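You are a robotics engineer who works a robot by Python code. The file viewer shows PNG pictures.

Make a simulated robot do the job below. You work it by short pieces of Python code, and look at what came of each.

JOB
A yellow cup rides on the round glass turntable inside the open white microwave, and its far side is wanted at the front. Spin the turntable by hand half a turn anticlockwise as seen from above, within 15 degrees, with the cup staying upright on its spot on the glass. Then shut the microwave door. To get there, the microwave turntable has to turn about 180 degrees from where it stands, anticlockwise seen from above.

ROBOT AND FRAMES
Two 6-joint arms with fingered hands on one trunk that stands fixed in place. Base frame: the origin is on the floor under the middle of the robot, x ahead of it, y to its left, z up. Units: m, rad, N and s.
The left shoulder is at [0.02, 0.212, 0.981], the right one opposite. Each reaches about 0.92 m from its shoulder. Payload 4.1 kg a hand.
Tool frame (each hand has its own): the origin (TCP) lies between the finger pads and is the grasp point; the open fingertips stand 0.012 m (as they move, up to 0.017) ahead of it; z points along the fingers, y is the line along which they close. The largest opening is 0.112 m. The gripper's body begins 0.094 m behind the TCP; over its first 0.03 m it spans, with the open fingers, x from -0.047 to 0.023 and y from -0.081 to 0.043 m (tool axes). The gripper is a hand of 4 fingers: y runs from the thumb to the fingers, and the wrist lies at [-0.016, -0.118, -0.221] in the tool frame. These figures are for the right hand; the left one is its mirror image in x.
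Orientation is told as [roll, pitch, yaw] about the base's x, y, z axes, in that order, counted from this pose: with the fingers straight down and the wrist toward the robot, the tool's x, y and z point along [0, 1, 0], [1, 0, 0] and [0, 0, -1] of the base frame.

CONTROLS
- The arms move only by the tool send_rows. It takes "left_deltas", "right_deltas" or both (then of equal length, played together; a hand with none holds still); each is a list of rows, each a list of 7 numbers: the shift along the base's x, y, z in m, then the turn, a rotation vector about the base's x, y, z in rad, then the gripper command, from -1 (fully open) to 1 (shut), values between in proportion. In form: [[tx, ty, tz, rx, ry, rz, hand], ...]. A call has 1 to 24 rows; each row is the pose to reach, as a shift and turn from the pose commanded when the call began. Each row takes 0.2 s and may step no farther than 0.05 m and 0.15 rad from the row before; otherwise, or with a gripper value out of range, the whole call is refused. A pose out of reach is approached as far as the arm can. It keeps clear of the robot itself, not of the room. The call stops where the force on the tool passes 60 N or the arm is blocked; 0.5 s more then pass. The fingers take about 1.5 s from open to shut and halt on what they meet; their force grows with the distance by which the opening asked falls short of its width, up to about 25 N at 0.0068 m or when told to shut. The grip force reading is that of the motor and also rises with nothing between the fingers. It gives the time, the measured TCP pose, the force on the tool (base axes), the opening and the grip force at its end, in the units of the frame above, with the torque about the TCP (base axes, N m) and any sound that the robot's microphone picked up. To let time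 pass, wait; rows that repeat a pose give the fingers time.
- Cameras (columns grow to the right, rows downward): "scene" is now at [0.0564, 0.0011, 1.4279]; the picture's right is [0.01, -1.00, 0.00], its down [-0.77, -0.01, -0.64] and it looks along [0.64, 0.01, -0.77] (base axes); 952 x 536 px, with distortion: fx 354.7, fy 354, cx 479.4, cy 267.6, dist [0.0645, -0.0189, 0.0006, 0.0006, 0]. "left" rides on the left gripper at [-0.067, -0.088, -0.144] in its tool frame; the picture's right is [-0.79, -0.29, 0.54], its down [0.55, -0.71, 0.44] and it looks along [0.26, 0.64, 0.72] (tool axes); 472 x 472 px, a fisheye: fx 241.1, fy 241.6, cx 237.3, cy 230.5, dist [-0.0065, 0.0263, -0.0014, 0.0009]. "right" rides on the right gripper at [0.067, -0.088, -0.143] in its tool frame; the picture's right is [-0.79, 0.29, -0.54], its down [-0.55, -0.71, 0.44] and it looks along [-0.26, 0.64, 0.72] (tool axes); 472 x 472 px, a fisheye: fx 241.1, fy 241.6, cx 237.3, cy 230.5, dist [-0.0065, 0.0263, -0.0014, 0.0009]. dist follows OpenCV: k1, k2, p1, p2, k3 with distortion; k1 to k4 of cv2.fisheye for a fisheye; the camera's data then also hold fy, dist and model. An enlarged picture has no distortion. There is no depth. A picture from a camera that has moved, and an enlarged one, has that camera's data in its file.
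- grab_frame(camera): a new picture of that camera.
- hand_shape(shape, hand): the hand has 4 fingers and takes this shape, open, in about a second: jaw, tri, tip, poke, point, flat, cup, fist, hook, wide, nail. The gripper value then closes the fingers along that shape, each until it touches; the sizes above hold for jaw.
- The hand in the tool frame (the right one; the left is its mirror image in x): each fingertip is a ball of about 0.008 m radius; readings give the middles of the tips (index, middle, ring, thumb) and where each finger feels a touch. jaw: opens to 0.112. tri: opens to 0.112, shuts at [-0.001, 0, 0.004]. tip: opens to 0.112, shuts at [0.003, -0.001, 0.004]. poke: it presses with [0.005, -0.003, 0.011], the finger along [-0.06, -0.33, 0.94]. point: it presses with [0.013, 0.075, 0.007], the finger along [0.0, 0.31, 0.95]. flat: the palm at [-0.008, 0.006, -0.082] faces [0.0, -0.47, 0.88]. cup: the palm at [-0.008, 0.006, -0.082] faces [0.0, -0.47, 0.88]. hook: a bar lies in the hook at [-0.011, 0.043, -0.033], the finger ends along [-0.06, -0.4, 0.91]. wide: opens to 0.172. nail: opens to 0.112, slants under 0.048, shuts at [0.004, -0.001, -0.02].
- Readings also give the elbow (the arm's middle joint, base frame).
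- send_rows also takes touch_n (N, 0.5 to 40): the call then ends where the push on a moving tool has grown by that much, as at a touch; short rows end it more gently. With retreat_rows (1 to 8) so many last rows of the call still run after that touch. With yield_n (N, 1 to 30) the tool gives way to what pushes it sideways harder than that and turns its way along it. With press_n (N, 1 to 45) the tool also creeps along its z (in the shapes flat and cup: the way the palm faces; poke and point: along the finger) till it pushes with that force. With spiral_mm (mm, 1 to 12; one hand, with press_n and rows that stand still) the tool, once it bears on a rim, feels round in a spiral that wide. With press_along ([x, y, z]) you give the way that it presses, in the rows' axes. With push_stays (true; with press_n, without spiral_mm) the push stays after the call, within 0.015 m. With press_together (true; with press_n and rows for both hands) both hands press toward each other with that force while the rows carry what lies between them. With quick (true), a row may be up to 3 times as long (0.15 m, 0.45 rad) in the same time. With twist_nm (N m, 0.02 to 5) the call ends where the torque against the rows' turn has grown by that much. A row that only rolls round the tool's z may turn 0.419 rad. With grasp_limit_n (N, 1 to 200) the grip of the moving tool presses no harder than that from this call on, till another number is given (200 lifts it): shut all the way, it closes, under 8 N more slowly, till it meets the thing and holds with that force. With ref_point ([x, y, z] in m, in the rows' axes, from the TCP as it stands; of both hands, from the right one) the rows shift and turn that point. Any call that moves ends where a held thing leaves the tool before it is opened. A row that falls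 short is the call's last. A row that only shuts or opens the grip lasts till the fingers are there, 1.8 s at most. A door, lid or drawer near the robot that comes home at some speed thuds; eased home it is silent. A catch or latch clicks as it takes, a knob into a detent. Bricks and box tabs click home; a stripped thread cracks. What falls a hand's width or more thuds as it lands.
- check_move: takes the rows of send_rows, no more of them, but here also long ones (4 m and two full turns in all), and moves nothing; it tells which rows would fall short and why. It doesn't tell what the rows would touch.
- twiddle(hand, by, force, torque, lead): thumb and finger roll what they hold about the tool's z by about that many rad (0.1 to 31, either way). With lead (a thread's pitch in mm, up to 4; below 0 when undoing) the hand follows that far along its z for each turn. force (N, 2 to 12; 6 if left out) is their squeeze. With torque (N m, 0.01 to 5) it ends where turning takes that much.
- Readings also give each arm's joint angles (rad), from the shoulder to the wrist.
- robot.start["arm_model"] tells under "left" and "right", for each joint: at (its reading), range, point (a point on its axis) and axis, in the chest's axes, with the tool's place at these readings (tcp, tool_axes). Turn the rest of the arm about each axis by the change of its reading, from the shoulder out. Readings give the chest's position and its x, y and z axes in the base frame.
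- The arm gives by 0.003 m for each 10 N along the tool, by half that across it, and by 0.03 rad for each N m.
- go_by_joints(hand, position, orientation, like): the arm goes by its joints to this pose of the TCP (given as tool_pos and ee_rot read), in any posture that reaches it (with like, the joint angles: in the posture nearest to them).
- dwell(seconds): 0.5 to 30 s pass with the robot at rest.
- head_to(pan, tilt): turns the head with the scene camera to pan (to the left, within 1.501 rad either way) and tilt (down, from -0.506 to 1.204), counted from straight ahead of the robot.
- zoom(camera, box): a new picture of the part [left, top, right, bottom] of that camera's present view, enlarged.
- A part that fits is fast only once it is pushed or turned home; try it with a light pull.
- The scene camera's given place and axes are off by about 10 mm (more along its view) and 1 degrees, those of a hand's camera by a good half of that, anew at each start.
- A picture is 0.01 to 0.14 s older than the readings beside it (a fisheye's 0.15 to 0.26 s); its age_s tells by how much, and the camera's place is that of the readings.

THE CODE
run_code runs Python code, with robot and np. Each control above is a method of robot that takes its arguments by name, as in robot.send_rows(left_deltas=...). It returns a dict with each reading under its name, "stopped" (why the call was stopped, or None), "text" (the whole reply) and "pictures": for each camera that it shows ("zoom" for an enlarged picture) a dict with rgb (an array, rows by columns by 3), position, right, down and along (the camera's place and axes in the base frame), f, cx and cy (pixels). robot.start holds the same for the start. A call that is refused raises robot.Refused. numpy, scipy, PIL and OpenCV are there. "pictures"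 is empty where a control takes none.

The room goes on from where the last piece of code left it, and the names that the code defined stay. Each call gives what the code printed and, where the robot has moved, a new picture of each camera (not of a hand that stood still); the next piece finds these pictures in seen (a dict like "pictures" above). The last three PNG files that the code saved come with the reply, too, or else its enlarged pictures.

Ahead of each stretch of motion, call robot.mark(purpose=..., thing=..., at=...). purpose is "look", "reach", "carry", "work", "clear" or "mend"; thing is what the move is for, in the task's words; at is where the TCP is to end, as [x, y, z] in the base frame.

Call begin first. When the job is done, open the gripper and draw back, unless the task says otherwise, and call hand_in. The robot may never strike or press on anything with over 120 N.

Request:
begin()

```text
The code runs in /workdir/runs/start0.
time_s: 0.0
left_tool_pos: [0.3179, 0.0307, 1.2408]
left_ee_rot: [-0.001, -0.001, -0.367]
left_contact_force: [-0.2, 0.1, -0.3]
left_torque: [0.0, -0.03, 0.01]
left_width: 0.1117
left_grip_force: 0.0
left_shape: jaw
left_fingertips: [[-0.0116, 0.0632, 0.0038], [0.0113, 0.0638, 0.0044], [0.0339, 0.0634, -0.0002], [0.0004, -0.0646, 0.0025]]
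left_joint angles: [-1.115, 0.038, 0.0, 1.644, -0.592, 1.293, 0.759]
left_elbow: [0.0445, 0.297, 1.3464]
right_tool_pos: [0.3631, -0.413, 1.1966]
right_ee_rot: [0.001, 0.0, -0.368]
right_contact_force: [-0.8, -0.7, -0.1]
right_torque: [0.02, 0.03, 0.02]
right_width: 0.1114
right_grip_force: 0.1
right_shape: jaw
right_fingertips: [[0.0113, 0.0626, 0.0037], [-0.0108, 0.0634, 0.0044], [-0.0346, 0.0639, 0.0002], [-0.0006, -0.0641, 0.0021]]
right_joint angles: [-0.155, -0.234, 0.0, 1.714, -0.661, 1.138, 0.529]
right_elbow: [-0.0308, -0.3461, 1.3261]
chest position: [0.0004, -0.0005, 0.9811]
chest axes: [[1.0, 0.0, 0.0], [0.0, 1.0, 0.0], [0.0, 0.0, 1.0]]
head pan, tilt: [0.012, 0.876]
at 0 s; pictures: scene, right, left
```

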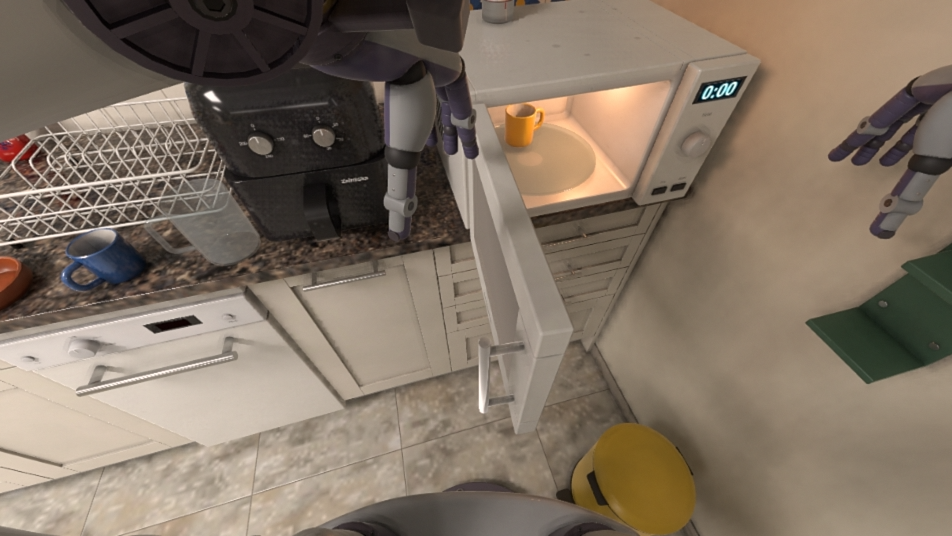

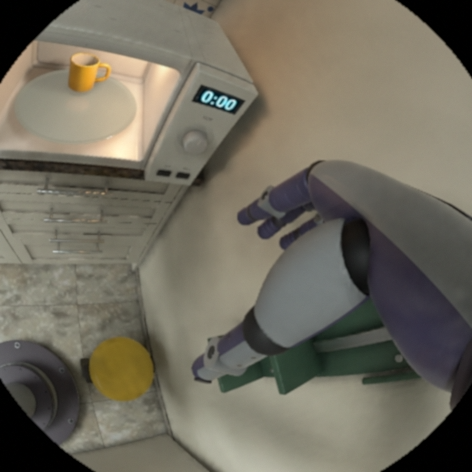

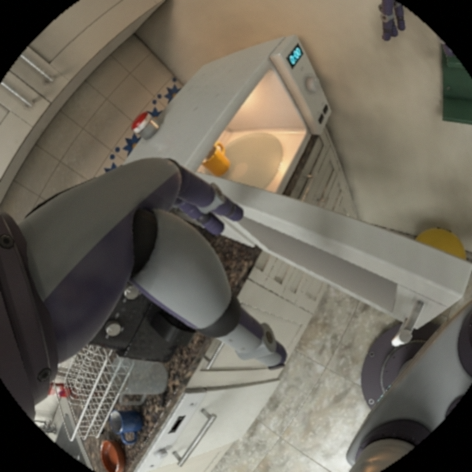

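```python
import json, os
s=robot.start
print(s.keys())
for k,v in s['pictures'].items():
    print(k,{a:(b if a!='rgb' else b.shape) for a,b in v.items()})
print(s['arm_model'])
z1=robot.zoom(camera='scene',box=[460,40,720,240])
z2=robot.zoom(camera='right',box=[0,20,200,200])
z3=robot.zoom(camera='left',box=[180,50,340,210])
for z in (z1,z2,z3):
    print({a:(b if a!='rgb' else b.shape) for a,b in z['pictures']['zoom'].items()})
print(os.listdir('.'))
```

```text
dict_keys(['stopped', 'text', 'time_s', 'left_tool_pos', 'left_ee_rot', 'left_contact_force', 'left_torque', 'left_width', 'left_grip_force', 'left_shape', 'left_fingertips', 'left_joint angles', 'left_elbow', 'right_tool_pos', 'right_ee_rot', 'right_contact_force', 'right_torque', 'right_width', 'right_grip_force', 'right_shape', 'right_fingertips', 'right_joint angles', 'right_elbow', 'chest position', 'chest axes', 'head pan, tilt', 'pictures', 'arm_model'])
scene {'position': array([5.6400e-02, 1.1000e-03, 1.4279e+00]), 'right': array([ 0.0123, -0.9999,  0.    ]), 'down': array([-0.7683, -0.0095, -0.6401]), 'along': array([ 0.64  ,  0.0079, -0.7683]), 'f': 354.7, 'cx': 479.4, 'cy': 267.6, 'fy': 354.0, 'dist': array([ 0.0645, -0.0189,  0.0006,  0.0006,  0.    ]), 'model': 'radial', 'age_s': 0.048, 'rgb': (536, 952, 3)}
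right {'position': array([ 0.3045, -0.3187,  1.3403]), 'right': array([-0.0159, -0.8419,  0.5394]), 'down': array([-0.862 , -0.2619, -0.4341]), 'along': array([ 0.5068, -0.4717, -0.7216]), 'f': 241.1, 'cx': 237.3, 'cy': 230.5, 'fy': 241.6, 'dist': array([-0.0065,  0.0263, -0.0014,  0.0009]), 'model': 'fisheye', 'age_s': 0.198, 'rgb': (472, 472, 3)}
left {'position': array([2.1330e-01, 7.0000e-04, 1.3852e+00]), 'right': array([-0.5515, -0.6376, -0.538 ]), 'down': array([-0.4658,  0.7704, -0.4355]), 'along': array([ 0.692 ,  0.0104, -0.7218]), 'f': 241.1, 'cx': 237.3, 'cy': 230.5, 'fy': 241.6, 'dist': array([-0.0065,  0.0263, -0.0014,  0.0009]), 'model': 'fisheye', 'age_s': 0.203, 'rgb': (472, 472, 3)}
{'left': {'at': [-1.11527, 0.03857, 0.0, 1.64462, -0.59114, 1.29277, 0.75922], 'range': [[-2.25147, 2.25147], [-1.46608, 2.05949], [0.0, 0.0], [0.03491, 2.56563], [-2.86234, 2.86234], [-2.00713, 2.00713], [-3.00197, 3.00197]], 'point': [[0.02, 0.1566, -0.1514], [0.02, 0.2119, 0.0], [0.0219, 0.2466, 0.1061], [0.0423, 0.2963, 0.3637], [0.0834, 0.2264, 0.4169], [0.2152, 0.0891, 0.4811], [0.2545, 0.074, 0.4252]], 'axis': [[0.0, 0.3429, 0.9394], [0.898, 0.4133, -0.1509], [0.0, 0.0, 0.0], [0.898, 0.4133, -0.1509], [-0.4372, 0.8767, -0.2007], [0.7732, 0.4804, 0.4141], [-0.5618, 0.2158, 0.7986]], 'slides': [False, False, False, False, False, False, False], 'tcp': [0.3196, 0.0313, 0.2598], 'tool_axes': [[0.3583, 0.9336, -0.0002], [0.9336, -0.3583, 0.0], [0.0, -0.0002, -1.0]]}, 'right': {'at': [-0.15516, -0.23387, 0.0, 1.71461, -0.66096, 1.13865, 0.52936], 'range': [[-2.25147, 2.25147], [-1.46608, 2.05949], [0.0, 0.0], [0.03491, 2.56563], [-2.86234, 2.86234], [-2.00713, 2.00713], [-3.00197, 3.00197]], 'point': [[0.02, -0.1566, -0.1514], [0.02, -0.2119, 0.0], [-0.0056, -0.2529, 0.1007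], [-0.0303, -0.3464, 0.3454], [0.0549, -0.349, 0.3915], [0.247, -0.3868, 0.4367], [0.2863, -0.4019, 0.3808]], 'axis': [[0.0, 0.3429, -0.9394], [-0.1545, 0.9281, 0.3388], [0.0, 0.0, 0.0], [-0.1545, 0.9281, 0.3388], [0.984, 0.1137, 0.1372], [-0.0674, 0.9503, -0.304], [0.5618, -0.2156, -0.7987]], 'slides': [False, False, False, False, False, False, False], 'tcp': [0.3633, -0.4137, 0.2153], 'tool_axes': [[0.3582, 0.9337, -0.0001], [0.9337, -0.3582, -0.0001], [-0.0001, -0.0001, -1.0]]}}
{'position': array([5.6400e-02, 1.1000e-03, 1.4279e+00]), 'right': array([ 0.0123, -0.9999,  0.    ]), 'down': array([-0.7683, -0.0095, -0.6401]), 'along': array([ 0.64  ,  0.0079, -0.7683]), 'f': 970.3, 'cx': 181.7, 'cy': 610.6, 'age_s': 0.048, 'rgb': (537, 952, 3)}
{'position': array([ 0.3045, -0.3187,  1.3403]), 'right': array([-0.0159, -0.8419,  0.5394]), 'down': array([-0.862 , -0.2619, -0.4341]), 'along': array([ 0.5068, -0.4717, -0.7216]), 'f': 234.1, 'cx': 501.8, 'cy': 501.8, 'age_s': 0.198, 'rgb': (472, 472, 3)}
{'position': array([2.1330e-01, 7.0000e-04, 1.3852e+00]), 'right': array([-0.5515, -0.6376, -0.538 ]), 'down': array([-0.4658,  0.7704, -0.4355]), 'along': array([ 0.692 ,  0.0104, -0.7218]), 'f': 519.7, 'cx': 166.6, 'cy': 516.2, 'age_s': 0.203, 'rgb': (472, 472, 3)}
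['now.json', '.link', '.new', '.mark', '.shown', 'printed.txt', 'pics']
at 0 s; pictures: 002_zoom.png, 003_zoom.png, 004_zoom.png
```

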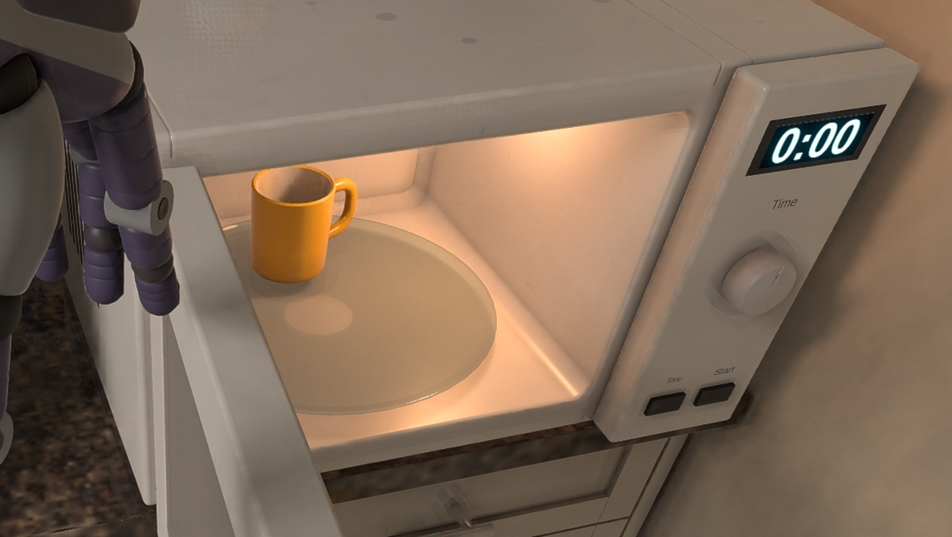

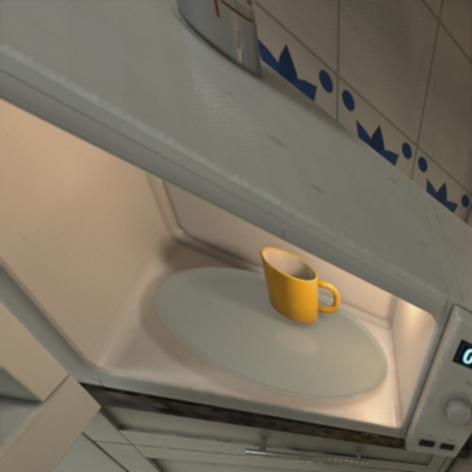

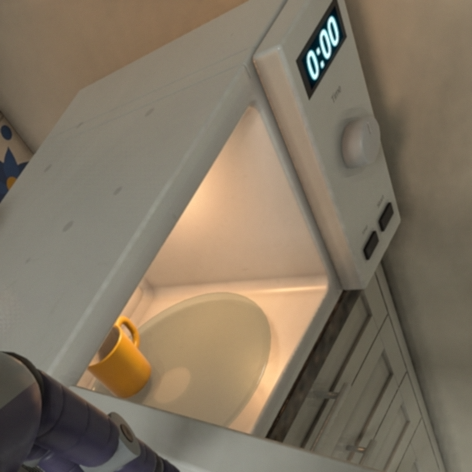

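```python
import cv2
from PIL import Image
from scipy.spatial.transform import Rotation as Rot
from scipy.optimize import least_squares
np.set_printoptions(precision=4,suppress=True,linewidth=150)
def camR(p): 
    return np.array([p['right'],p['down'],p['along']]).T
def Kof(p): return np.array([[p['f'],0,p['cx']],[0,p.get('fy',p['f']),p['cy']],[0,0,1.]])
def ray(p,uv):
    uv=np.array(uv,float).reshape(-1,1,2)
    m=p.get('model')
    if m=='fisheye':
        xd=(uv[:,0,0]-p['cx'])/p['f']; yd=(uv[:,0,1]-p['cy'])/p['fy']
        td=np.hypot(xd,yd); k=p['dist']; t=td.copy()
        for i in range(20):
            t=td/(1+k[0]*t**2+k[1]*t**4+k[2]*t**6+k[3]*t**8)
        d=np.c_[np.sin(t)*xd/td,np.sin(t)*yd/td,np.cos(t)]
    else:
        n=cv2.undistortPoints(uv,Kof(p),np.array(p['dist']) if m else None).reshape(-1,2)
        d=np.c_[n,np.ones(len(n))]
    d=d@camR(p).T
    d/=np.linalg.norm(d,axis=1)[:,None]
    return d if len(d)>1 else d[0]
def proj(p,X):
    X=np.array(X,float).reshape(-1,3)
    c=(X-p['position'])@camR(p)
    m=p.get('model')
    if m=='fisheye':
        r=np.hypot(c[:,0],c[:,1]); t=np.arctan2(r,c[:,2]); k=p['dist']
        td=t*(1+k[0]*t**2+k[1]*t**4+k[2]*t**6+k[3]*t**8)
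        o=np.c_[p['cx']+p['f']*td*c[:,0]/r,p['cy']+p['fy']*td*c[:,1]/r]
    else:
        o=cv2.projectPoints(c,np.zeros(3),np.zeros(3),Kof(p),np.array(p['dist']) if m else None)[0].reshape(-1,2)
    return o if len(o)>1 else o[0]
def tri(obs):
    A=np.zeros((3,3));b=np.zeros(3)
    for p,uv in obs:
        d=ray(p,uv);M=np.eye(3)-np.outer(d,d);A+=M;b+=M@p['position']
    X=np.linalg.solve(A,b)
    return X,[round(float(np.linalg.norm(np.cross(X-p['position'],ray(p,uv))))*1000,1) for p,uv in obs]
def onz(p,uv,z):
    d=ray(p,uv); return p['position']+d*((z-p['position'][2])/d[...,2])[...,None]
def virt(p,target,f=900,size=(900,700)):
    a=np.array(target,float)-p['position'];a/=np.linalg.norm(a)
    r=np.cross(a,[0,0,1.]);r/=np.linalg.norm(r);d=np.cross(a,r)
    v=dict(position=p['position'],right=r,down=d,along=a,f=f,cx=size[0]/2,cy=size[1]/2)
    U,V=np.meshgrid(np.arange(size[0]),np.arange(size[1]))
    D=((U-v['cx'])/f)[...,None]*r+((V-v['cy'])/f)[...,None]*d+a
    uv=proj(p,p['position']+D.reshape(-1,3)).reshape(size[1],size[0],2).astype(np.float32)
    v['rgb']=cv2.remap(p['rgb'],uv[...,0],uv[...,1],cv2.INTER_CUBIC)
    return v
def save(img,name): Image.fromarray(img).save(name)
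Z1=z1['pictures']['zoom'];Z2=z2['pictures']['zoom'];Z3=z3['pictures']['zoom']
S0=s['pictures']['scene'];R0=s['pictures']['right'];L0=s['pictures']['left']
print('hub',tri([(Z1,(318,315)),(Z2,(296,343)),(Z3,(175,384))]))
print('cup top',tri([(Z1,(293,185)),(Z2,(289,265))]))
print('stop',tri([(Z1,(665,404)),(Z2,(427,443)),(Z3,(371,245))]))
print('start',tri([(Z1,(714,394)),(Z2,(450,444)),(Z3,(386,215))]))
VR=virt(R0,[0.7,-0.25,1.0],f=700,size=(1000,800)); save(VR['rgb'],'vr.png')
VL=virt(L0,[0.55,-0.2,1.0],f=600,size=(1000,900)); save(VL['rgb'],'vl.png')
z4=robot.zoom(camera='scene',box=[400,230,680,450]); Z4=z4['pictures']['zoom']; save(Z4['rgb'],'z4.png')
```

```text
hub (array([ 0.7814, -0.1232,  0.9504]), [16.8, 2.9, 14.6])
cup top (array([ 0.8855, -0.0857,  1.0164]), [1.4, 1.4])
stop (array([ 0.6584, -0.3805,  0.9553]), [16.3, 5.6, 12.6])
start (array([ 0.678 , -0.4283,  0.9522]), [17.8, 8.6, 14.8])
at 0 s; pictures: vr.png, vl.png, z4.png
```

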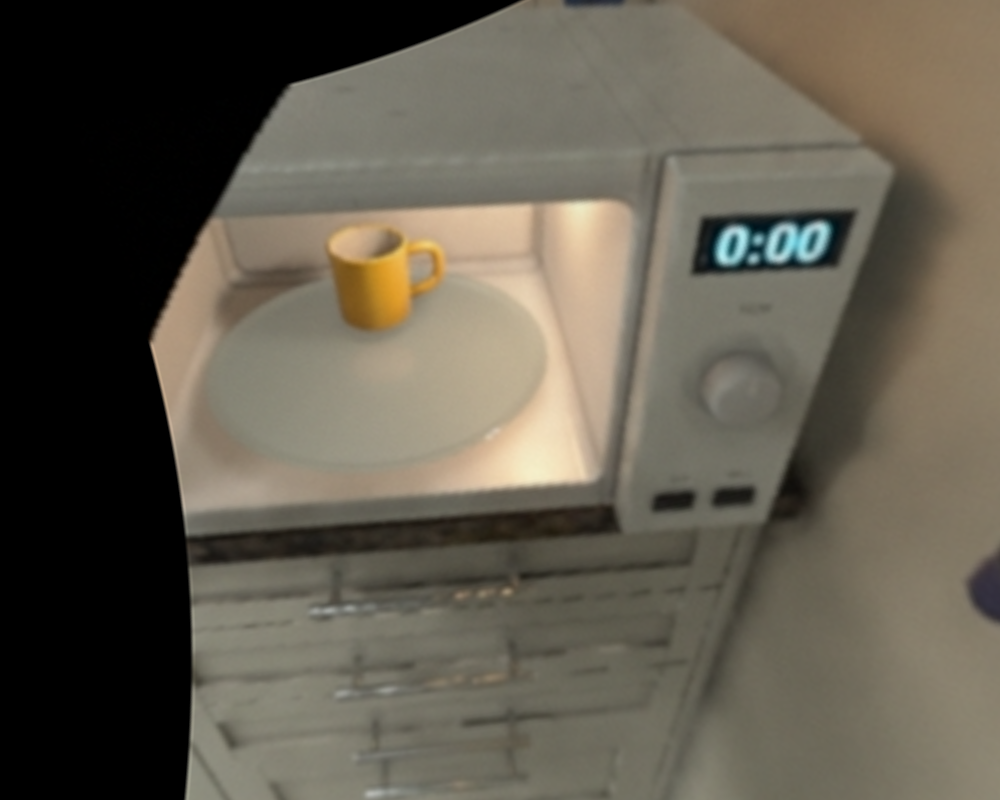

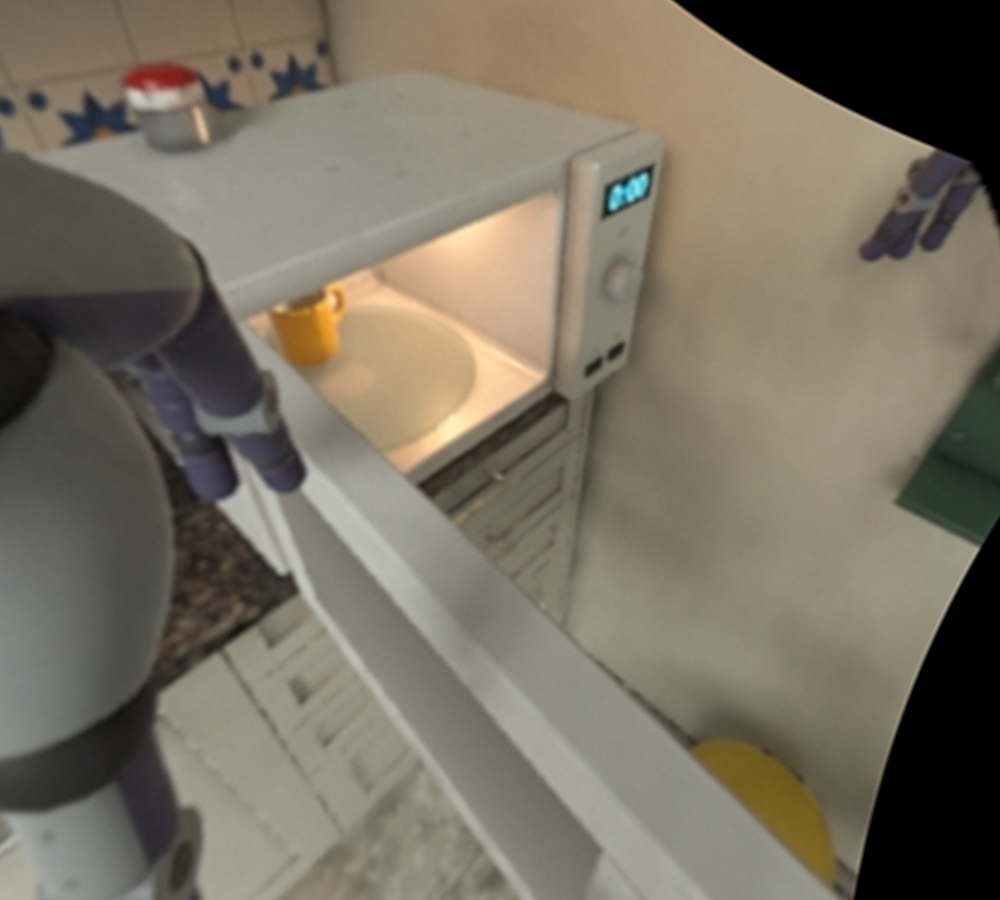

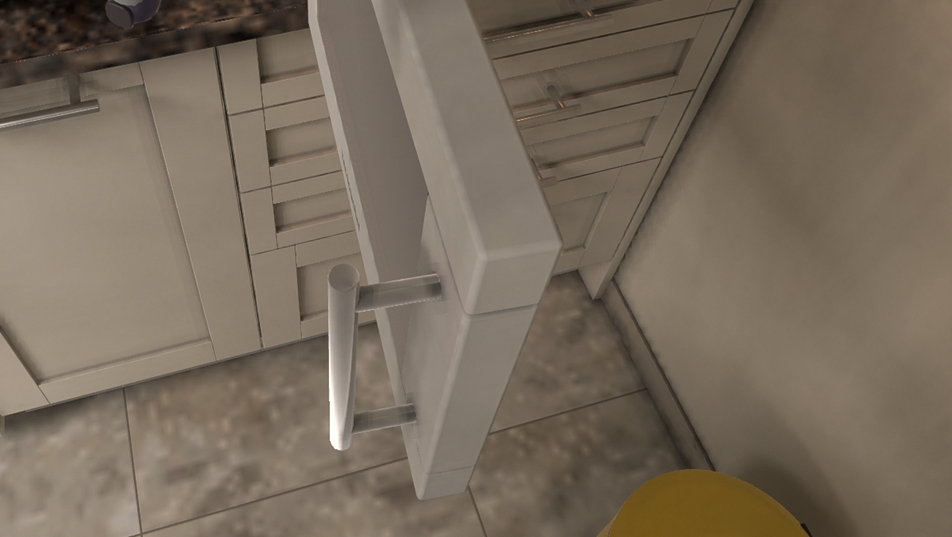

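```python
def zm(cam,box,name=None,up=1):
    z=robot.zoom(camera=cam,box=box)['pictures']['zoom']
    z=dict(z)
    if up!=1:
        z['rgb']=cv2.resize(z['rgb'],None,fx=up,fy=up,interpolation=cv2.INTER_CUBIC)
        z['f']*=up; z['cx']=(z['cx']+.5)*up-.5; z['cy']=(z['cy']+.5)*up-.5
    if name: save(z['rgb'],name)
    return z
ZR1=zm('right',[130,50,270,190],'zr1.png',2)
ZR2=zm('right',[0,40,150,190],'zr2.png',2)
ZL1=zm('left',[240,30,340,130],'zl1.png',2)
ZL2=zm('left',[340,220,472,352],'zl2.png',2)
ZS1=zm('scene',[780,50,952,260],'zs1.png')
ZS2=zm('scene',[780,240,952,400],'zs2.png')
ZR3=zm('right',[200,290,420,410],'zr3.png',2)
ZL3=zm('left',[362,0,472,130],'zl3.png',2)
print(os.getcwd())
```

```text
/workdir/runs/start0
at 0 s; pictures: zs2.png, zr3.png, zl3.png
```

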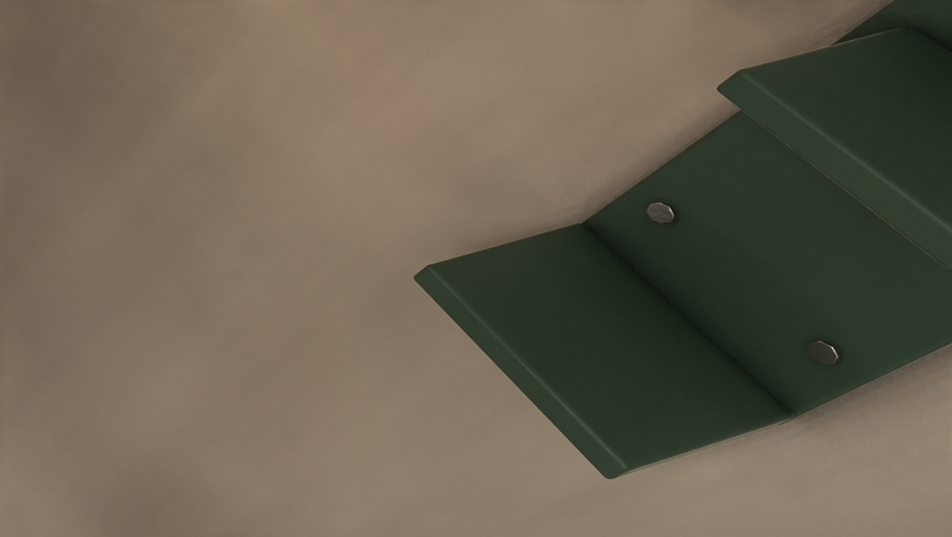

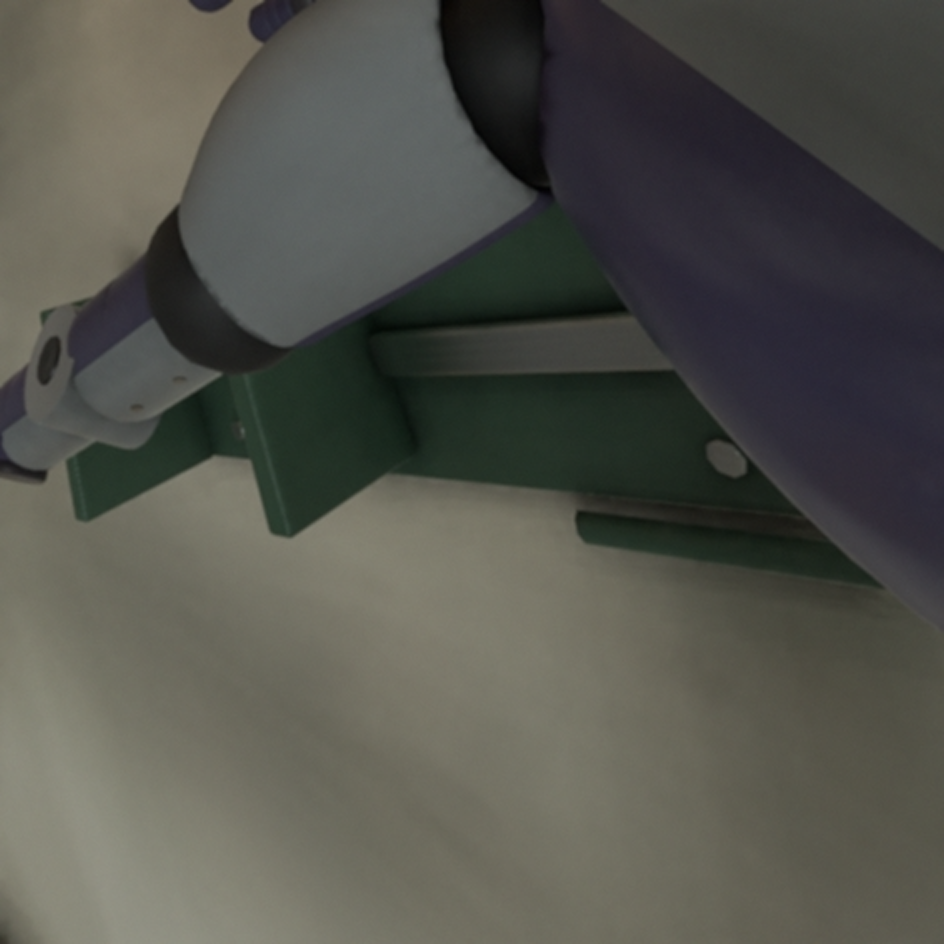

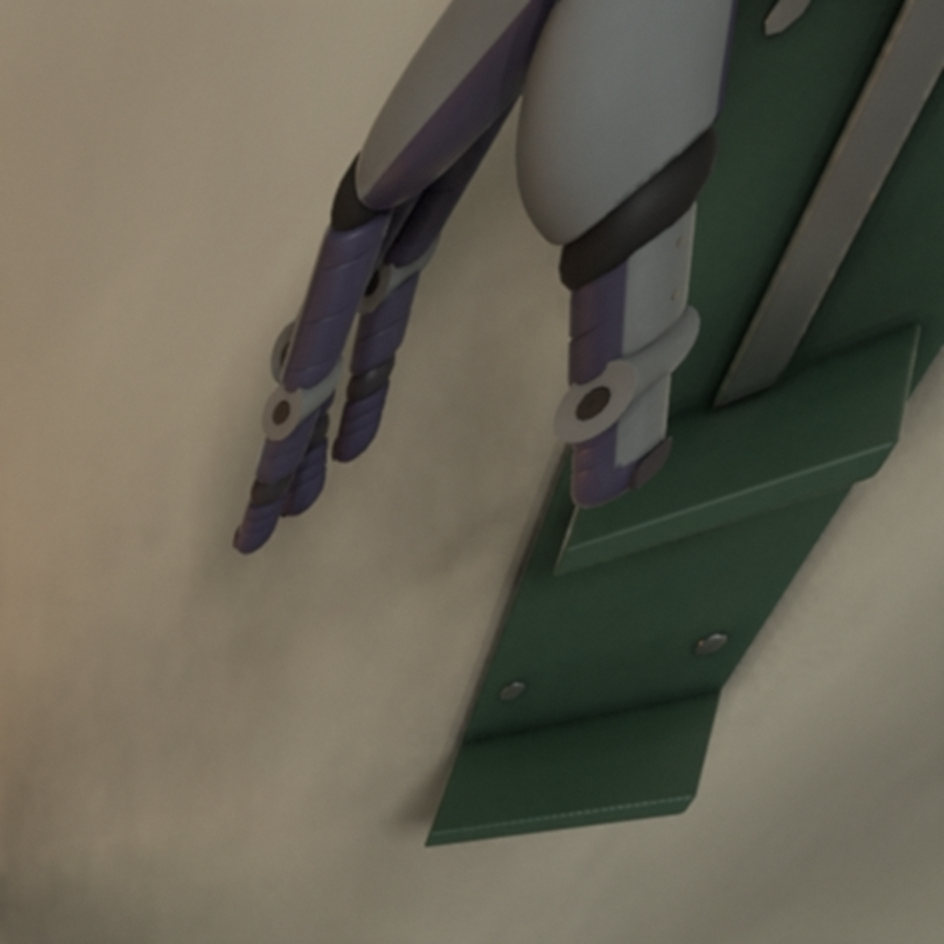

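View /workdir/runs/start0/zr1.png

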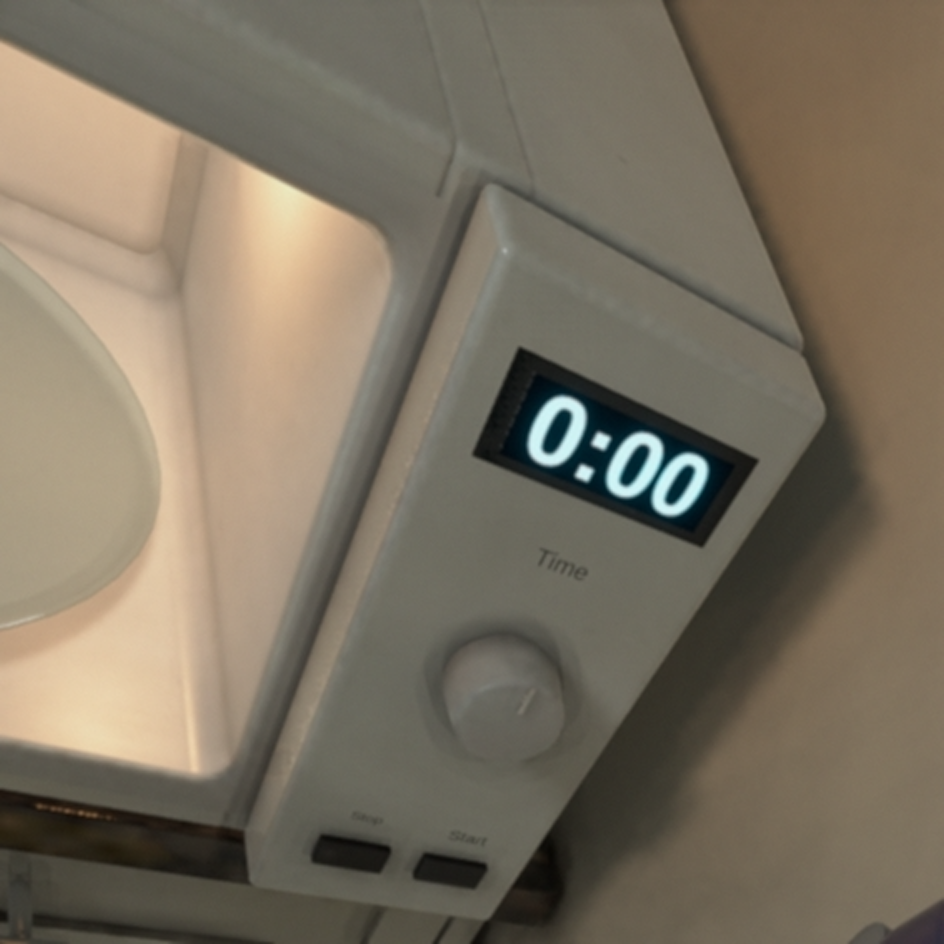

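View /workdir/runs/start0/zr2.png

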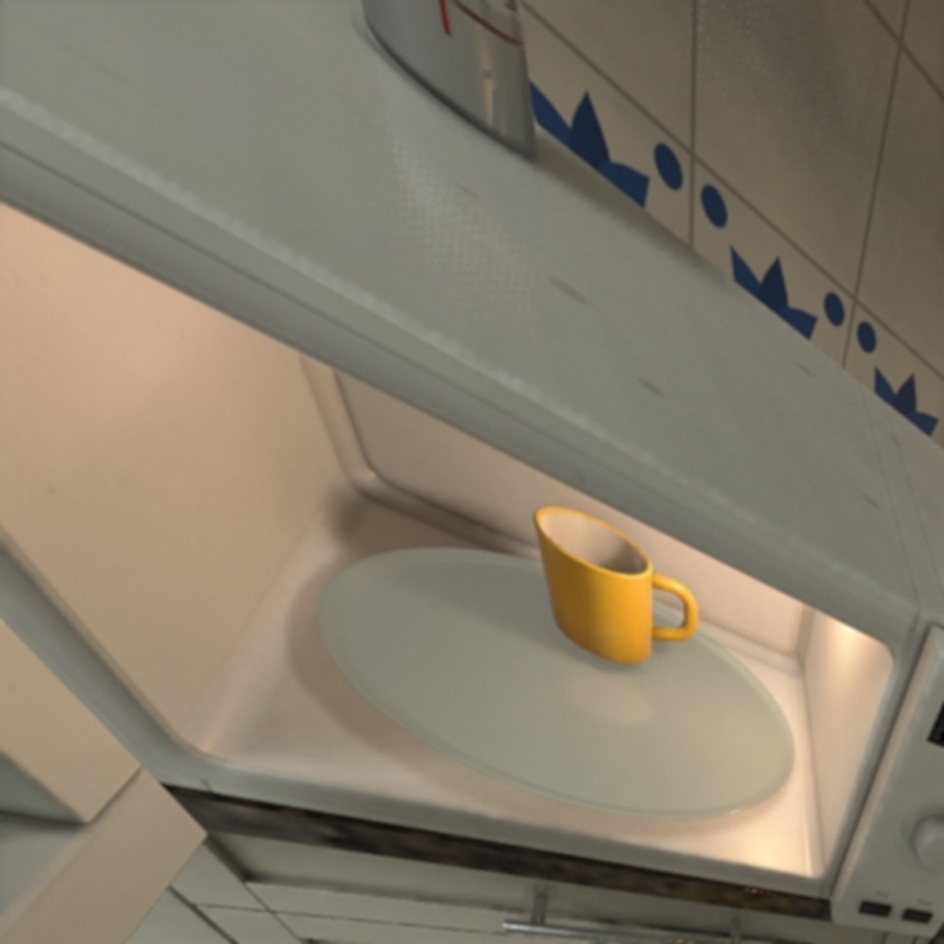

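View /workdir/runs/start0/zl1.png

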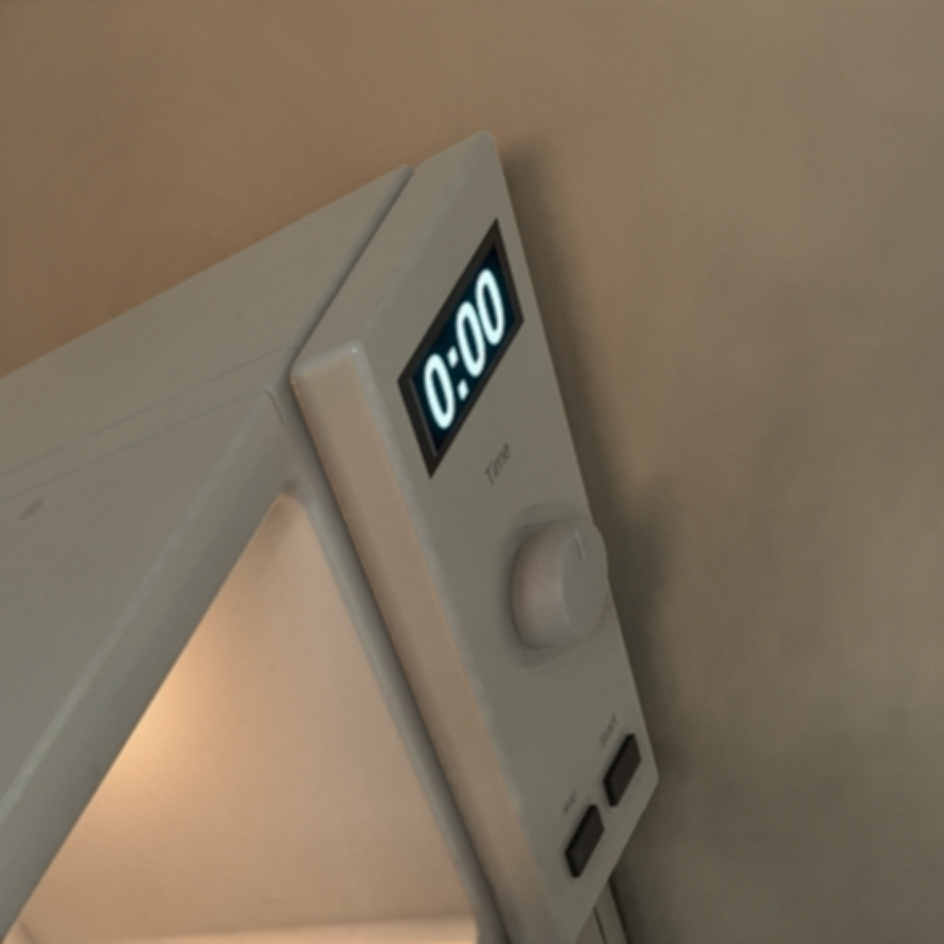

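View /workdir/runs/start0/zl2.png

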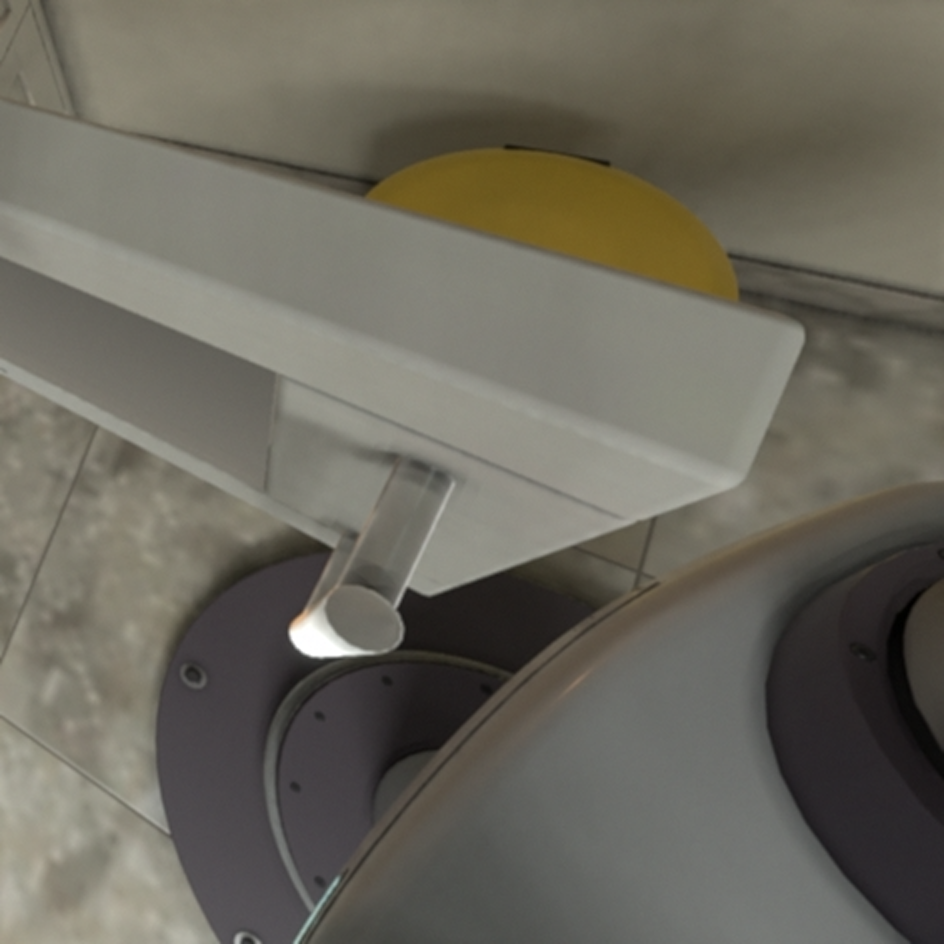

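View /workdir/runs/start0/zs1.png

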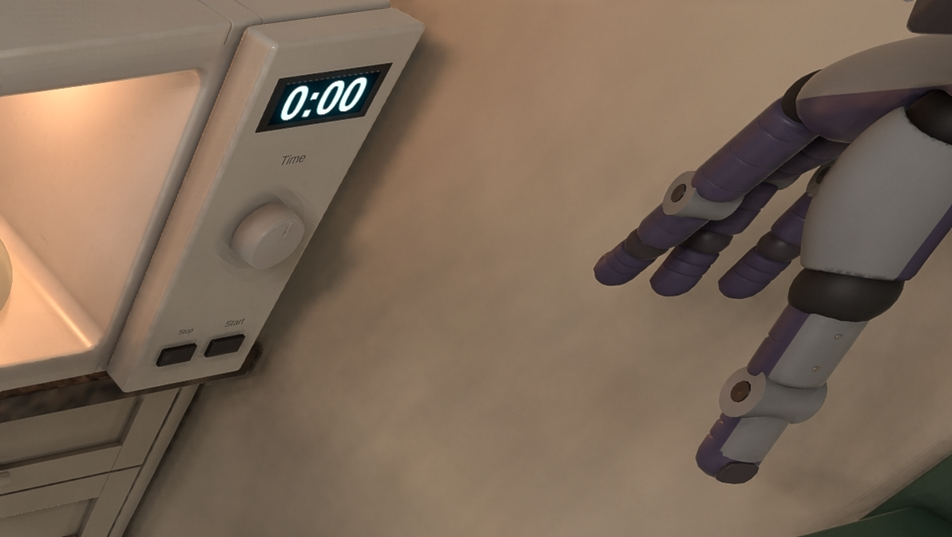

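```python
def toolR(rpy):
    B=np.array([[0,1,0],[1,0,0],[0,0,-1.]]).T
    return Rot.from_euler('xyz',rpy).as_matrix()@B
def tips(r,h): return np.array(r[h+'_tool_pos'])+np.array(r[h+'_fingertips'])@toolR(r[h+'_ee_rot']).T
ZS3=zm('scene',[340,80,520,260],'zs3.png')
ZR4=zm('right',[180,170,330,320],'zr4.png',2)
ZL4=zm('left',[170,160,300,290],'zl4.png',2)
print(proj(ZS1,tips(s,'right')),proj(ZL3,tips(s,'right')),proj(ZS3,tips(s,'left')),proj(ZR4,tips(s,'right')),proj(ZL4,tips(s,'left')),sep='\n')
```

```text
[[690.6843 260.9102]
 [748.9734 272.185 ]
 [823.9199 274.9851]
 [822.7995 453.4186]]
[[243.918  527.3859]
 [289.2376 489.9735]
 [343.1419 433.1669]
 [602.6943 464.9432]]
[[647.5837 188.0027]
 [583.581  174.7792]
 [520.1698 149.222 ]
 [425.8676 427.7137]]
[[ 404.3737  294.499 ]
 [ 509.9571  371.0769]
 [ 636.8655  438.2936]
 [ 170.7077 1210.6486]]
[[ 443.9822  418.7278]
 [ 312.2969  513.8849]
 [ 165.6899  592.7233]
 [ 735.6891 1532.7114]]
at 0 s; pictures: zs3.png, zr4.png, zl4.png
```

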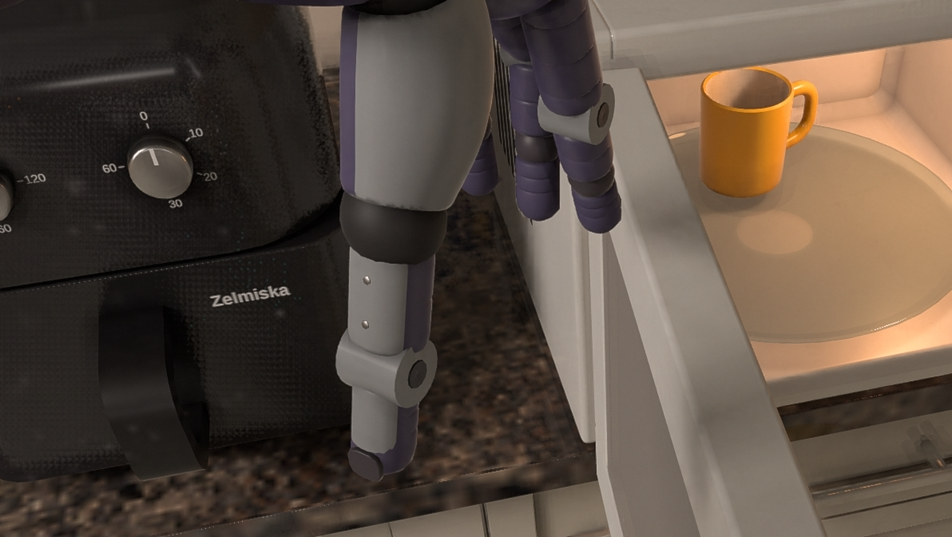

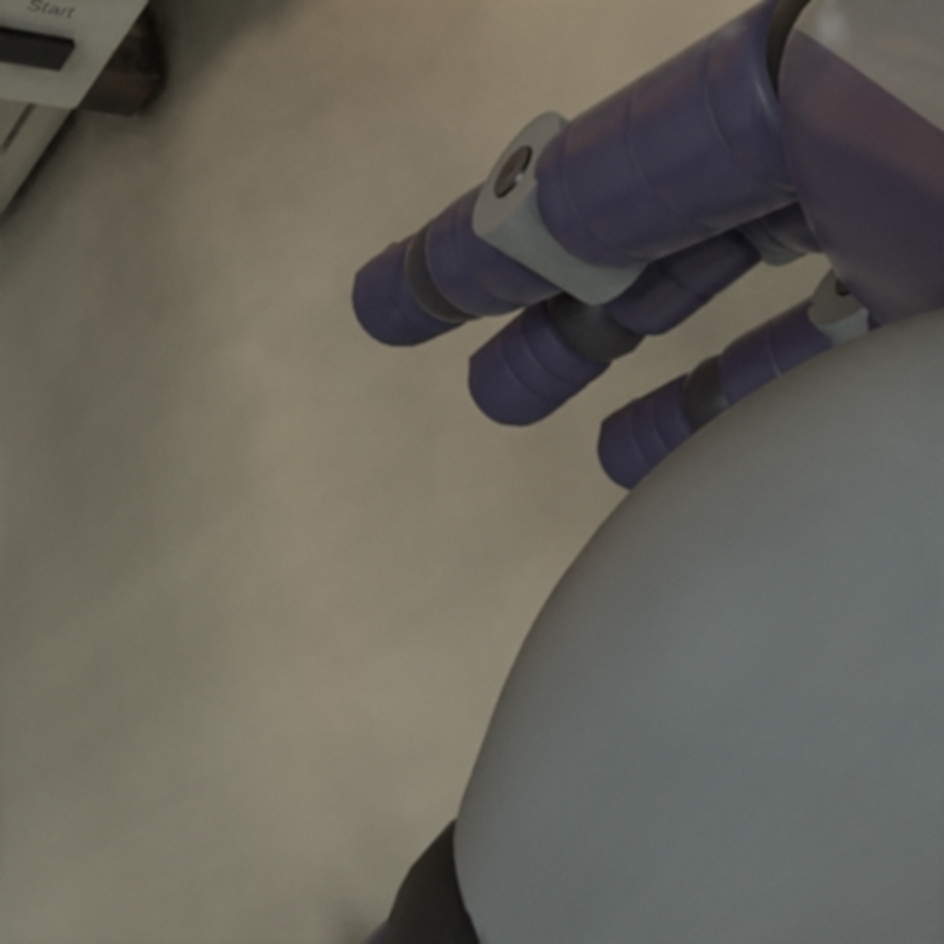

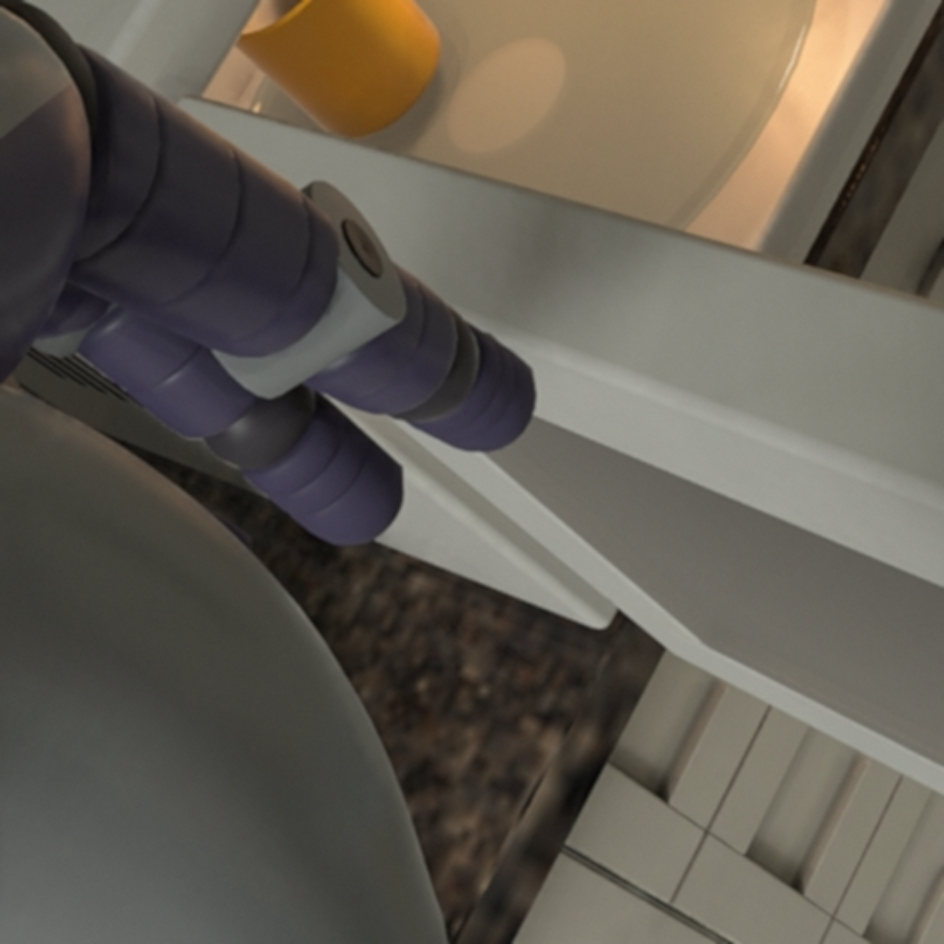

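```python
Rt=tips(s,'right');Lt=tips(s,'left')
S,Rr,L=0,1,2
obs={
'dTL':[(S,Z1,(771,120)),(Rr,ZR1,(519,347)),(L,ZL1,(398,381)),(S,ZS1,(279,78))],
'dTR':[(S,Z1,(887,104)),(Rr,ZR1,(757,459)),(L,ZL1,(498,218)),(S,ZS1,(392,63))],
'dBR':[(S,Z1,(858,159)),(Rr,ZR1,(703,547)),(L,ZL1,(524,321)),(S,ZS1,(366,116))],
'dBL':[(S,Z1,(746,176)),(Rr,ZR1,(473,453)),(L,ZL1,(431,479)),(S,ZS1,(256,132))],
'time':[(S,Z1,(785,203)),(Rr,ZR1,(562,565)),(L,ZL1,(498,463))],
'stop':[(S,Z1,(674,380)),(Rr,ZR1,(367,819)),(L,ZL1,(570,801))],
'start':[(S,Z1,(724,371)),(Rr,ZR1,(468,838)),(L,ZL1,(609,730))],
'knob':[(S,Z1,(778,275)),(Rr,ZR1,(526,702)),(L,ZL1,(579,546))],
'spA':[(S,Z1,(386,16)),(Rr,ZR2,(570,291)),(L,Z3,(69,226))],
'spB':[(S,Z1,(469,41)),(Rr,ZR2,(651,387)),(L,Z3,(118,190))],
'hub':[(S,Z1,(318,315)),(Rr,ZR2,(608,700)),(L,ZL4,(506,95))],
'sc1':[(S,ZS2,(660,212)),(L,ZL3,(512,690))],
'sc2':[(S,ZS2,(823,351)),(L,ZL3,(711,644)),(Rr,ZR3,(238,431))],
'sh1':[(S,ZS2,(414,278)),(L,ZL3,(426,846))],
'sh2':[(S,ZS2,(608,478)),(L,ZL3,(685,812)),(Rr,ZR3,(82,520))],
'htop':[(S,Z4,(343,277)),(L,ZL2,(364,620))],
'seam':[(S,Z4,(470,315)),(L,ZL2,(632,520))],
'rij':[(S,ZS1,(679,192)),(L,ZL3,(282,412)),(Rr,ZR4,(513,171))],
'rtj':[(S,ZS1,(740,391)),(L,ZL3,(592,403)),(Rr,ZR3,(49,361))],
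'lij':[(S,ZS3,(603,114)),(L,ZL4,(363,247))],
}
known=[(Rt[0],S,ZS1,(610,269)),(Rt[1],S,ZS1,(667,280)),(Rt[2],S,ZS1,(736,283)),
(Rt[0],L,ZL3,(250,537)),(Rt[1],L,ZL3,(296,499)),(Rt[2],L,ZL3,(349,445)),
(Rt[0],Rr,ZR4,(400,299)),(Rt[1],Rr,ZR4,(517,378)),(Rt[2],Rr,ZR4,(645,446)),
(Lt[0],S,ZS3,(599,212)),(Lt[1],S,ZS3,(538,201)),(Lt[2],S,ZS3,(477,174)),
(Lt[0],L,ZL4,(484,400)),(Lt[1],L,ZL4,(351,494))]
def corr(p,c):
    q=dict(p);Rc=Rot.from_rotvec(c[3:]).as_matrix()
    q['position']=p['position']+c[:3]
    for k in('right','down','along'): q[k]=Rc@p[k]
    return q
names=list(obs)
X0=np.array([tri([(p,uv) for _,p,uv in obs[n]])[0] for n in names])
def res(x):
    C=x[:18].reshape(3,6);X=x[18:].reshape(-1,3);r=[]
    for n,P in zip(names,X):
        for c,p,uv in obs[n]:
            r+=list((proj(corr(p,C[c]),P)-uv)/2.0)
    for P,c,p,uv in known:
        q=corr(p,C[c]); d=np.linalg.norm(P-q['position'])
        r+=list((proj(q,P)-uv)/(2+p['f']*0.0012/d))
    r+=list(C[0,:3]/0.01)+list(C[0,3:]/0.017)
    for c in(1,2): r+=list(C[c,:3]/0.006)+list(C[c,3:]/0.01)
    D=dict(zip(names,X))
    r+=[(D['dTL'][2]-D['dTR'][2])/.0005,(D['dBL'][2]-D['dBR'][2])/.0005,(D['spA'][2]-D['spB'][2])/.0005,(D['sc1'][2]-D['sc2'][2])/.0005,(D['sh1'][2]-D['sh2'][2])/.001]
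    r+=list((D['dTL']-D['dBL'])[:2]/.0005)+list((D['dTR']-D['dBR'])[:2]/.0005)
    r+=list(((D['stop']+D['start'])/2-D['time'])[:2]/.001)
    return np.array(r)
sol=least_squares(res,np.r_[np.zeros(18),X0.ravel()],loss='soft_l1')
CC=sol.x[:18].reshape(3,6);PT=dict(zip(names,sol.x[18:].reshape(-1,3)))
print(CC,np.sqrt(np.mean(sol.fun**2)),np.abs(sol.fun).max())
for n in names: print(n,PT[n],[np.round(proj(corr(p,CC[c]),PT[n])-uv,1).tolist() for c,p,uv in obs[n]])
for P,c,p,uv in known: print(c,proj(corr(p,CC[c]),P)-uv)
```

```text
[[-0.0056 -0.012   0.0151  0.0006  0.0052 -0.0133]
 [ 0.0027 -0.0032 -0.0036  0.0038 -0.0028 -0.0011]
 [-0.002   0.0055  0.0026 -0.0062 -0.0079  0.0034]] 0.37219256750577584 1.5081490971105924
dTL [ 0.65   -0.3662  1.1794] [[-0.4, 0.7], [0.1, -0.4], [-0.3, -0.7], [0.6, 0.8]]
dTR [ 0.6715 -0.4457  1.1795] [[-0.8, 0.7], [1.3, 1.1], [-0.9, -0.1], [0.3, 0.2]]
dBR [ 0.6715 -0.4459  1.146 ] [[-0.7, -0.2], [-0.6, 0.0], [0.5, -0.6], [-1.8, -0.1]]
dBL [ 0.65   -0.3662  1.1459] [[-0.2, -0.8], [-0.7, 0.9], [-0.5, -1.2], [-0.6, -0.0]]
time [ 0.6602 -0.4061  1.1223] [[-0.3, -0.0], [0.1, 0.0], [0.6, -0.2]]
stop [ 0.6542 -0.3854  0.9861] [[0.6, -0.6], [0.0, -0.3], [0.1, 0.9]]
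start [ 0.6657 -0.4275  0.9859] [[0.5, -0.7], [-0.1, 0.2], [-0.3, 0.4]]
knob [ 0.6395 -0.4126  1.0829] [[0.5, -0.2], [0.2, -0.8], [0.8, 0.9]]
spA [ 0.751  -0.145   1.2017] [[0.8, -0.2], [-0.4, 0.3], [-1.3, -0.2]]
spB [ 0.7107 -0.1911  1.2018] [[0.3, -0.6], [-0.3, 0.6], [-0.3, 0.6]]
hub [ 0.7856 -0.1298  0.9554] [[-0.2, -0.1], [0.5, -1.4], [0.6, 0.4]]
sc1 [ 0.3516 -0.5906  0.9963] [[0.0, -0.5], [0.5, 0.4]]
sc2 [ 0.2844 -0.609   0.9964] [[-1.1, 0.4], [0.2, -0.4], [1.4, -0.1]]
sh1 [ 0.3426 -0.506   0.9562] [[0.1, -0.2], [0.2, 0.3]]
sh2 [ 0.2485 -0.5324  0.9562] [[1.4, 0.5], [-0.6, -0.2], [-2.0, -0.5]]
htop [ 0.2021 -0.0157  1.154 ] [[0.7, -0.1], [-0.2, 0.3]]
seam [ 0.1852 -0.0585  1.1578] [[-2.7, 0.5], [0.3, -0.9]]
rij [ 0.4106 -0.4084  1.2392] [[-0.3, 0.5], [-0.1, -0.4], [0.1, -0.0]]
rtj [ 0.3108 -0.3801  1.2201] [[0.1, -0.9], [-0.3, 0.5], [0.3, 0.6]]
lij [ 0.3536 -0.0052  1.2824] [[0.6, -0.3], [-0.0, 0.2]]
0 [2.8595 0.9641]
0 [0.696  0.5376]
0 [1.4815 0.0783]
2 [1.2438 0.0379]
2 [0.1303 1.5313]
2 [0.495  0.1351]
1 [ 3.3661 -4.982 ]
1 [-4.9644 -5.8563]
1 [-2.5517 -5.4718]
0 [0.0138 0.8983]
0 [-0.0264 -0.8615]
0 [-0.1749  1.8718]
2 [-1.7858  0.7641]
2 [-0.0807  0.5031]
at 0 s; pictures: none, as the robot has not moved
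```

```python
ZS5=zm('scene',[490,95,650,215],'zs5.png')
ZS6=zm('scene',[500,150,620,215],'zs6.png')
ZR5=zm('right',[40,40,150,150],'zr5.png',2)
```

```text
at 0 s; pictures: zs5.png, zs6.png, zr5.png
```

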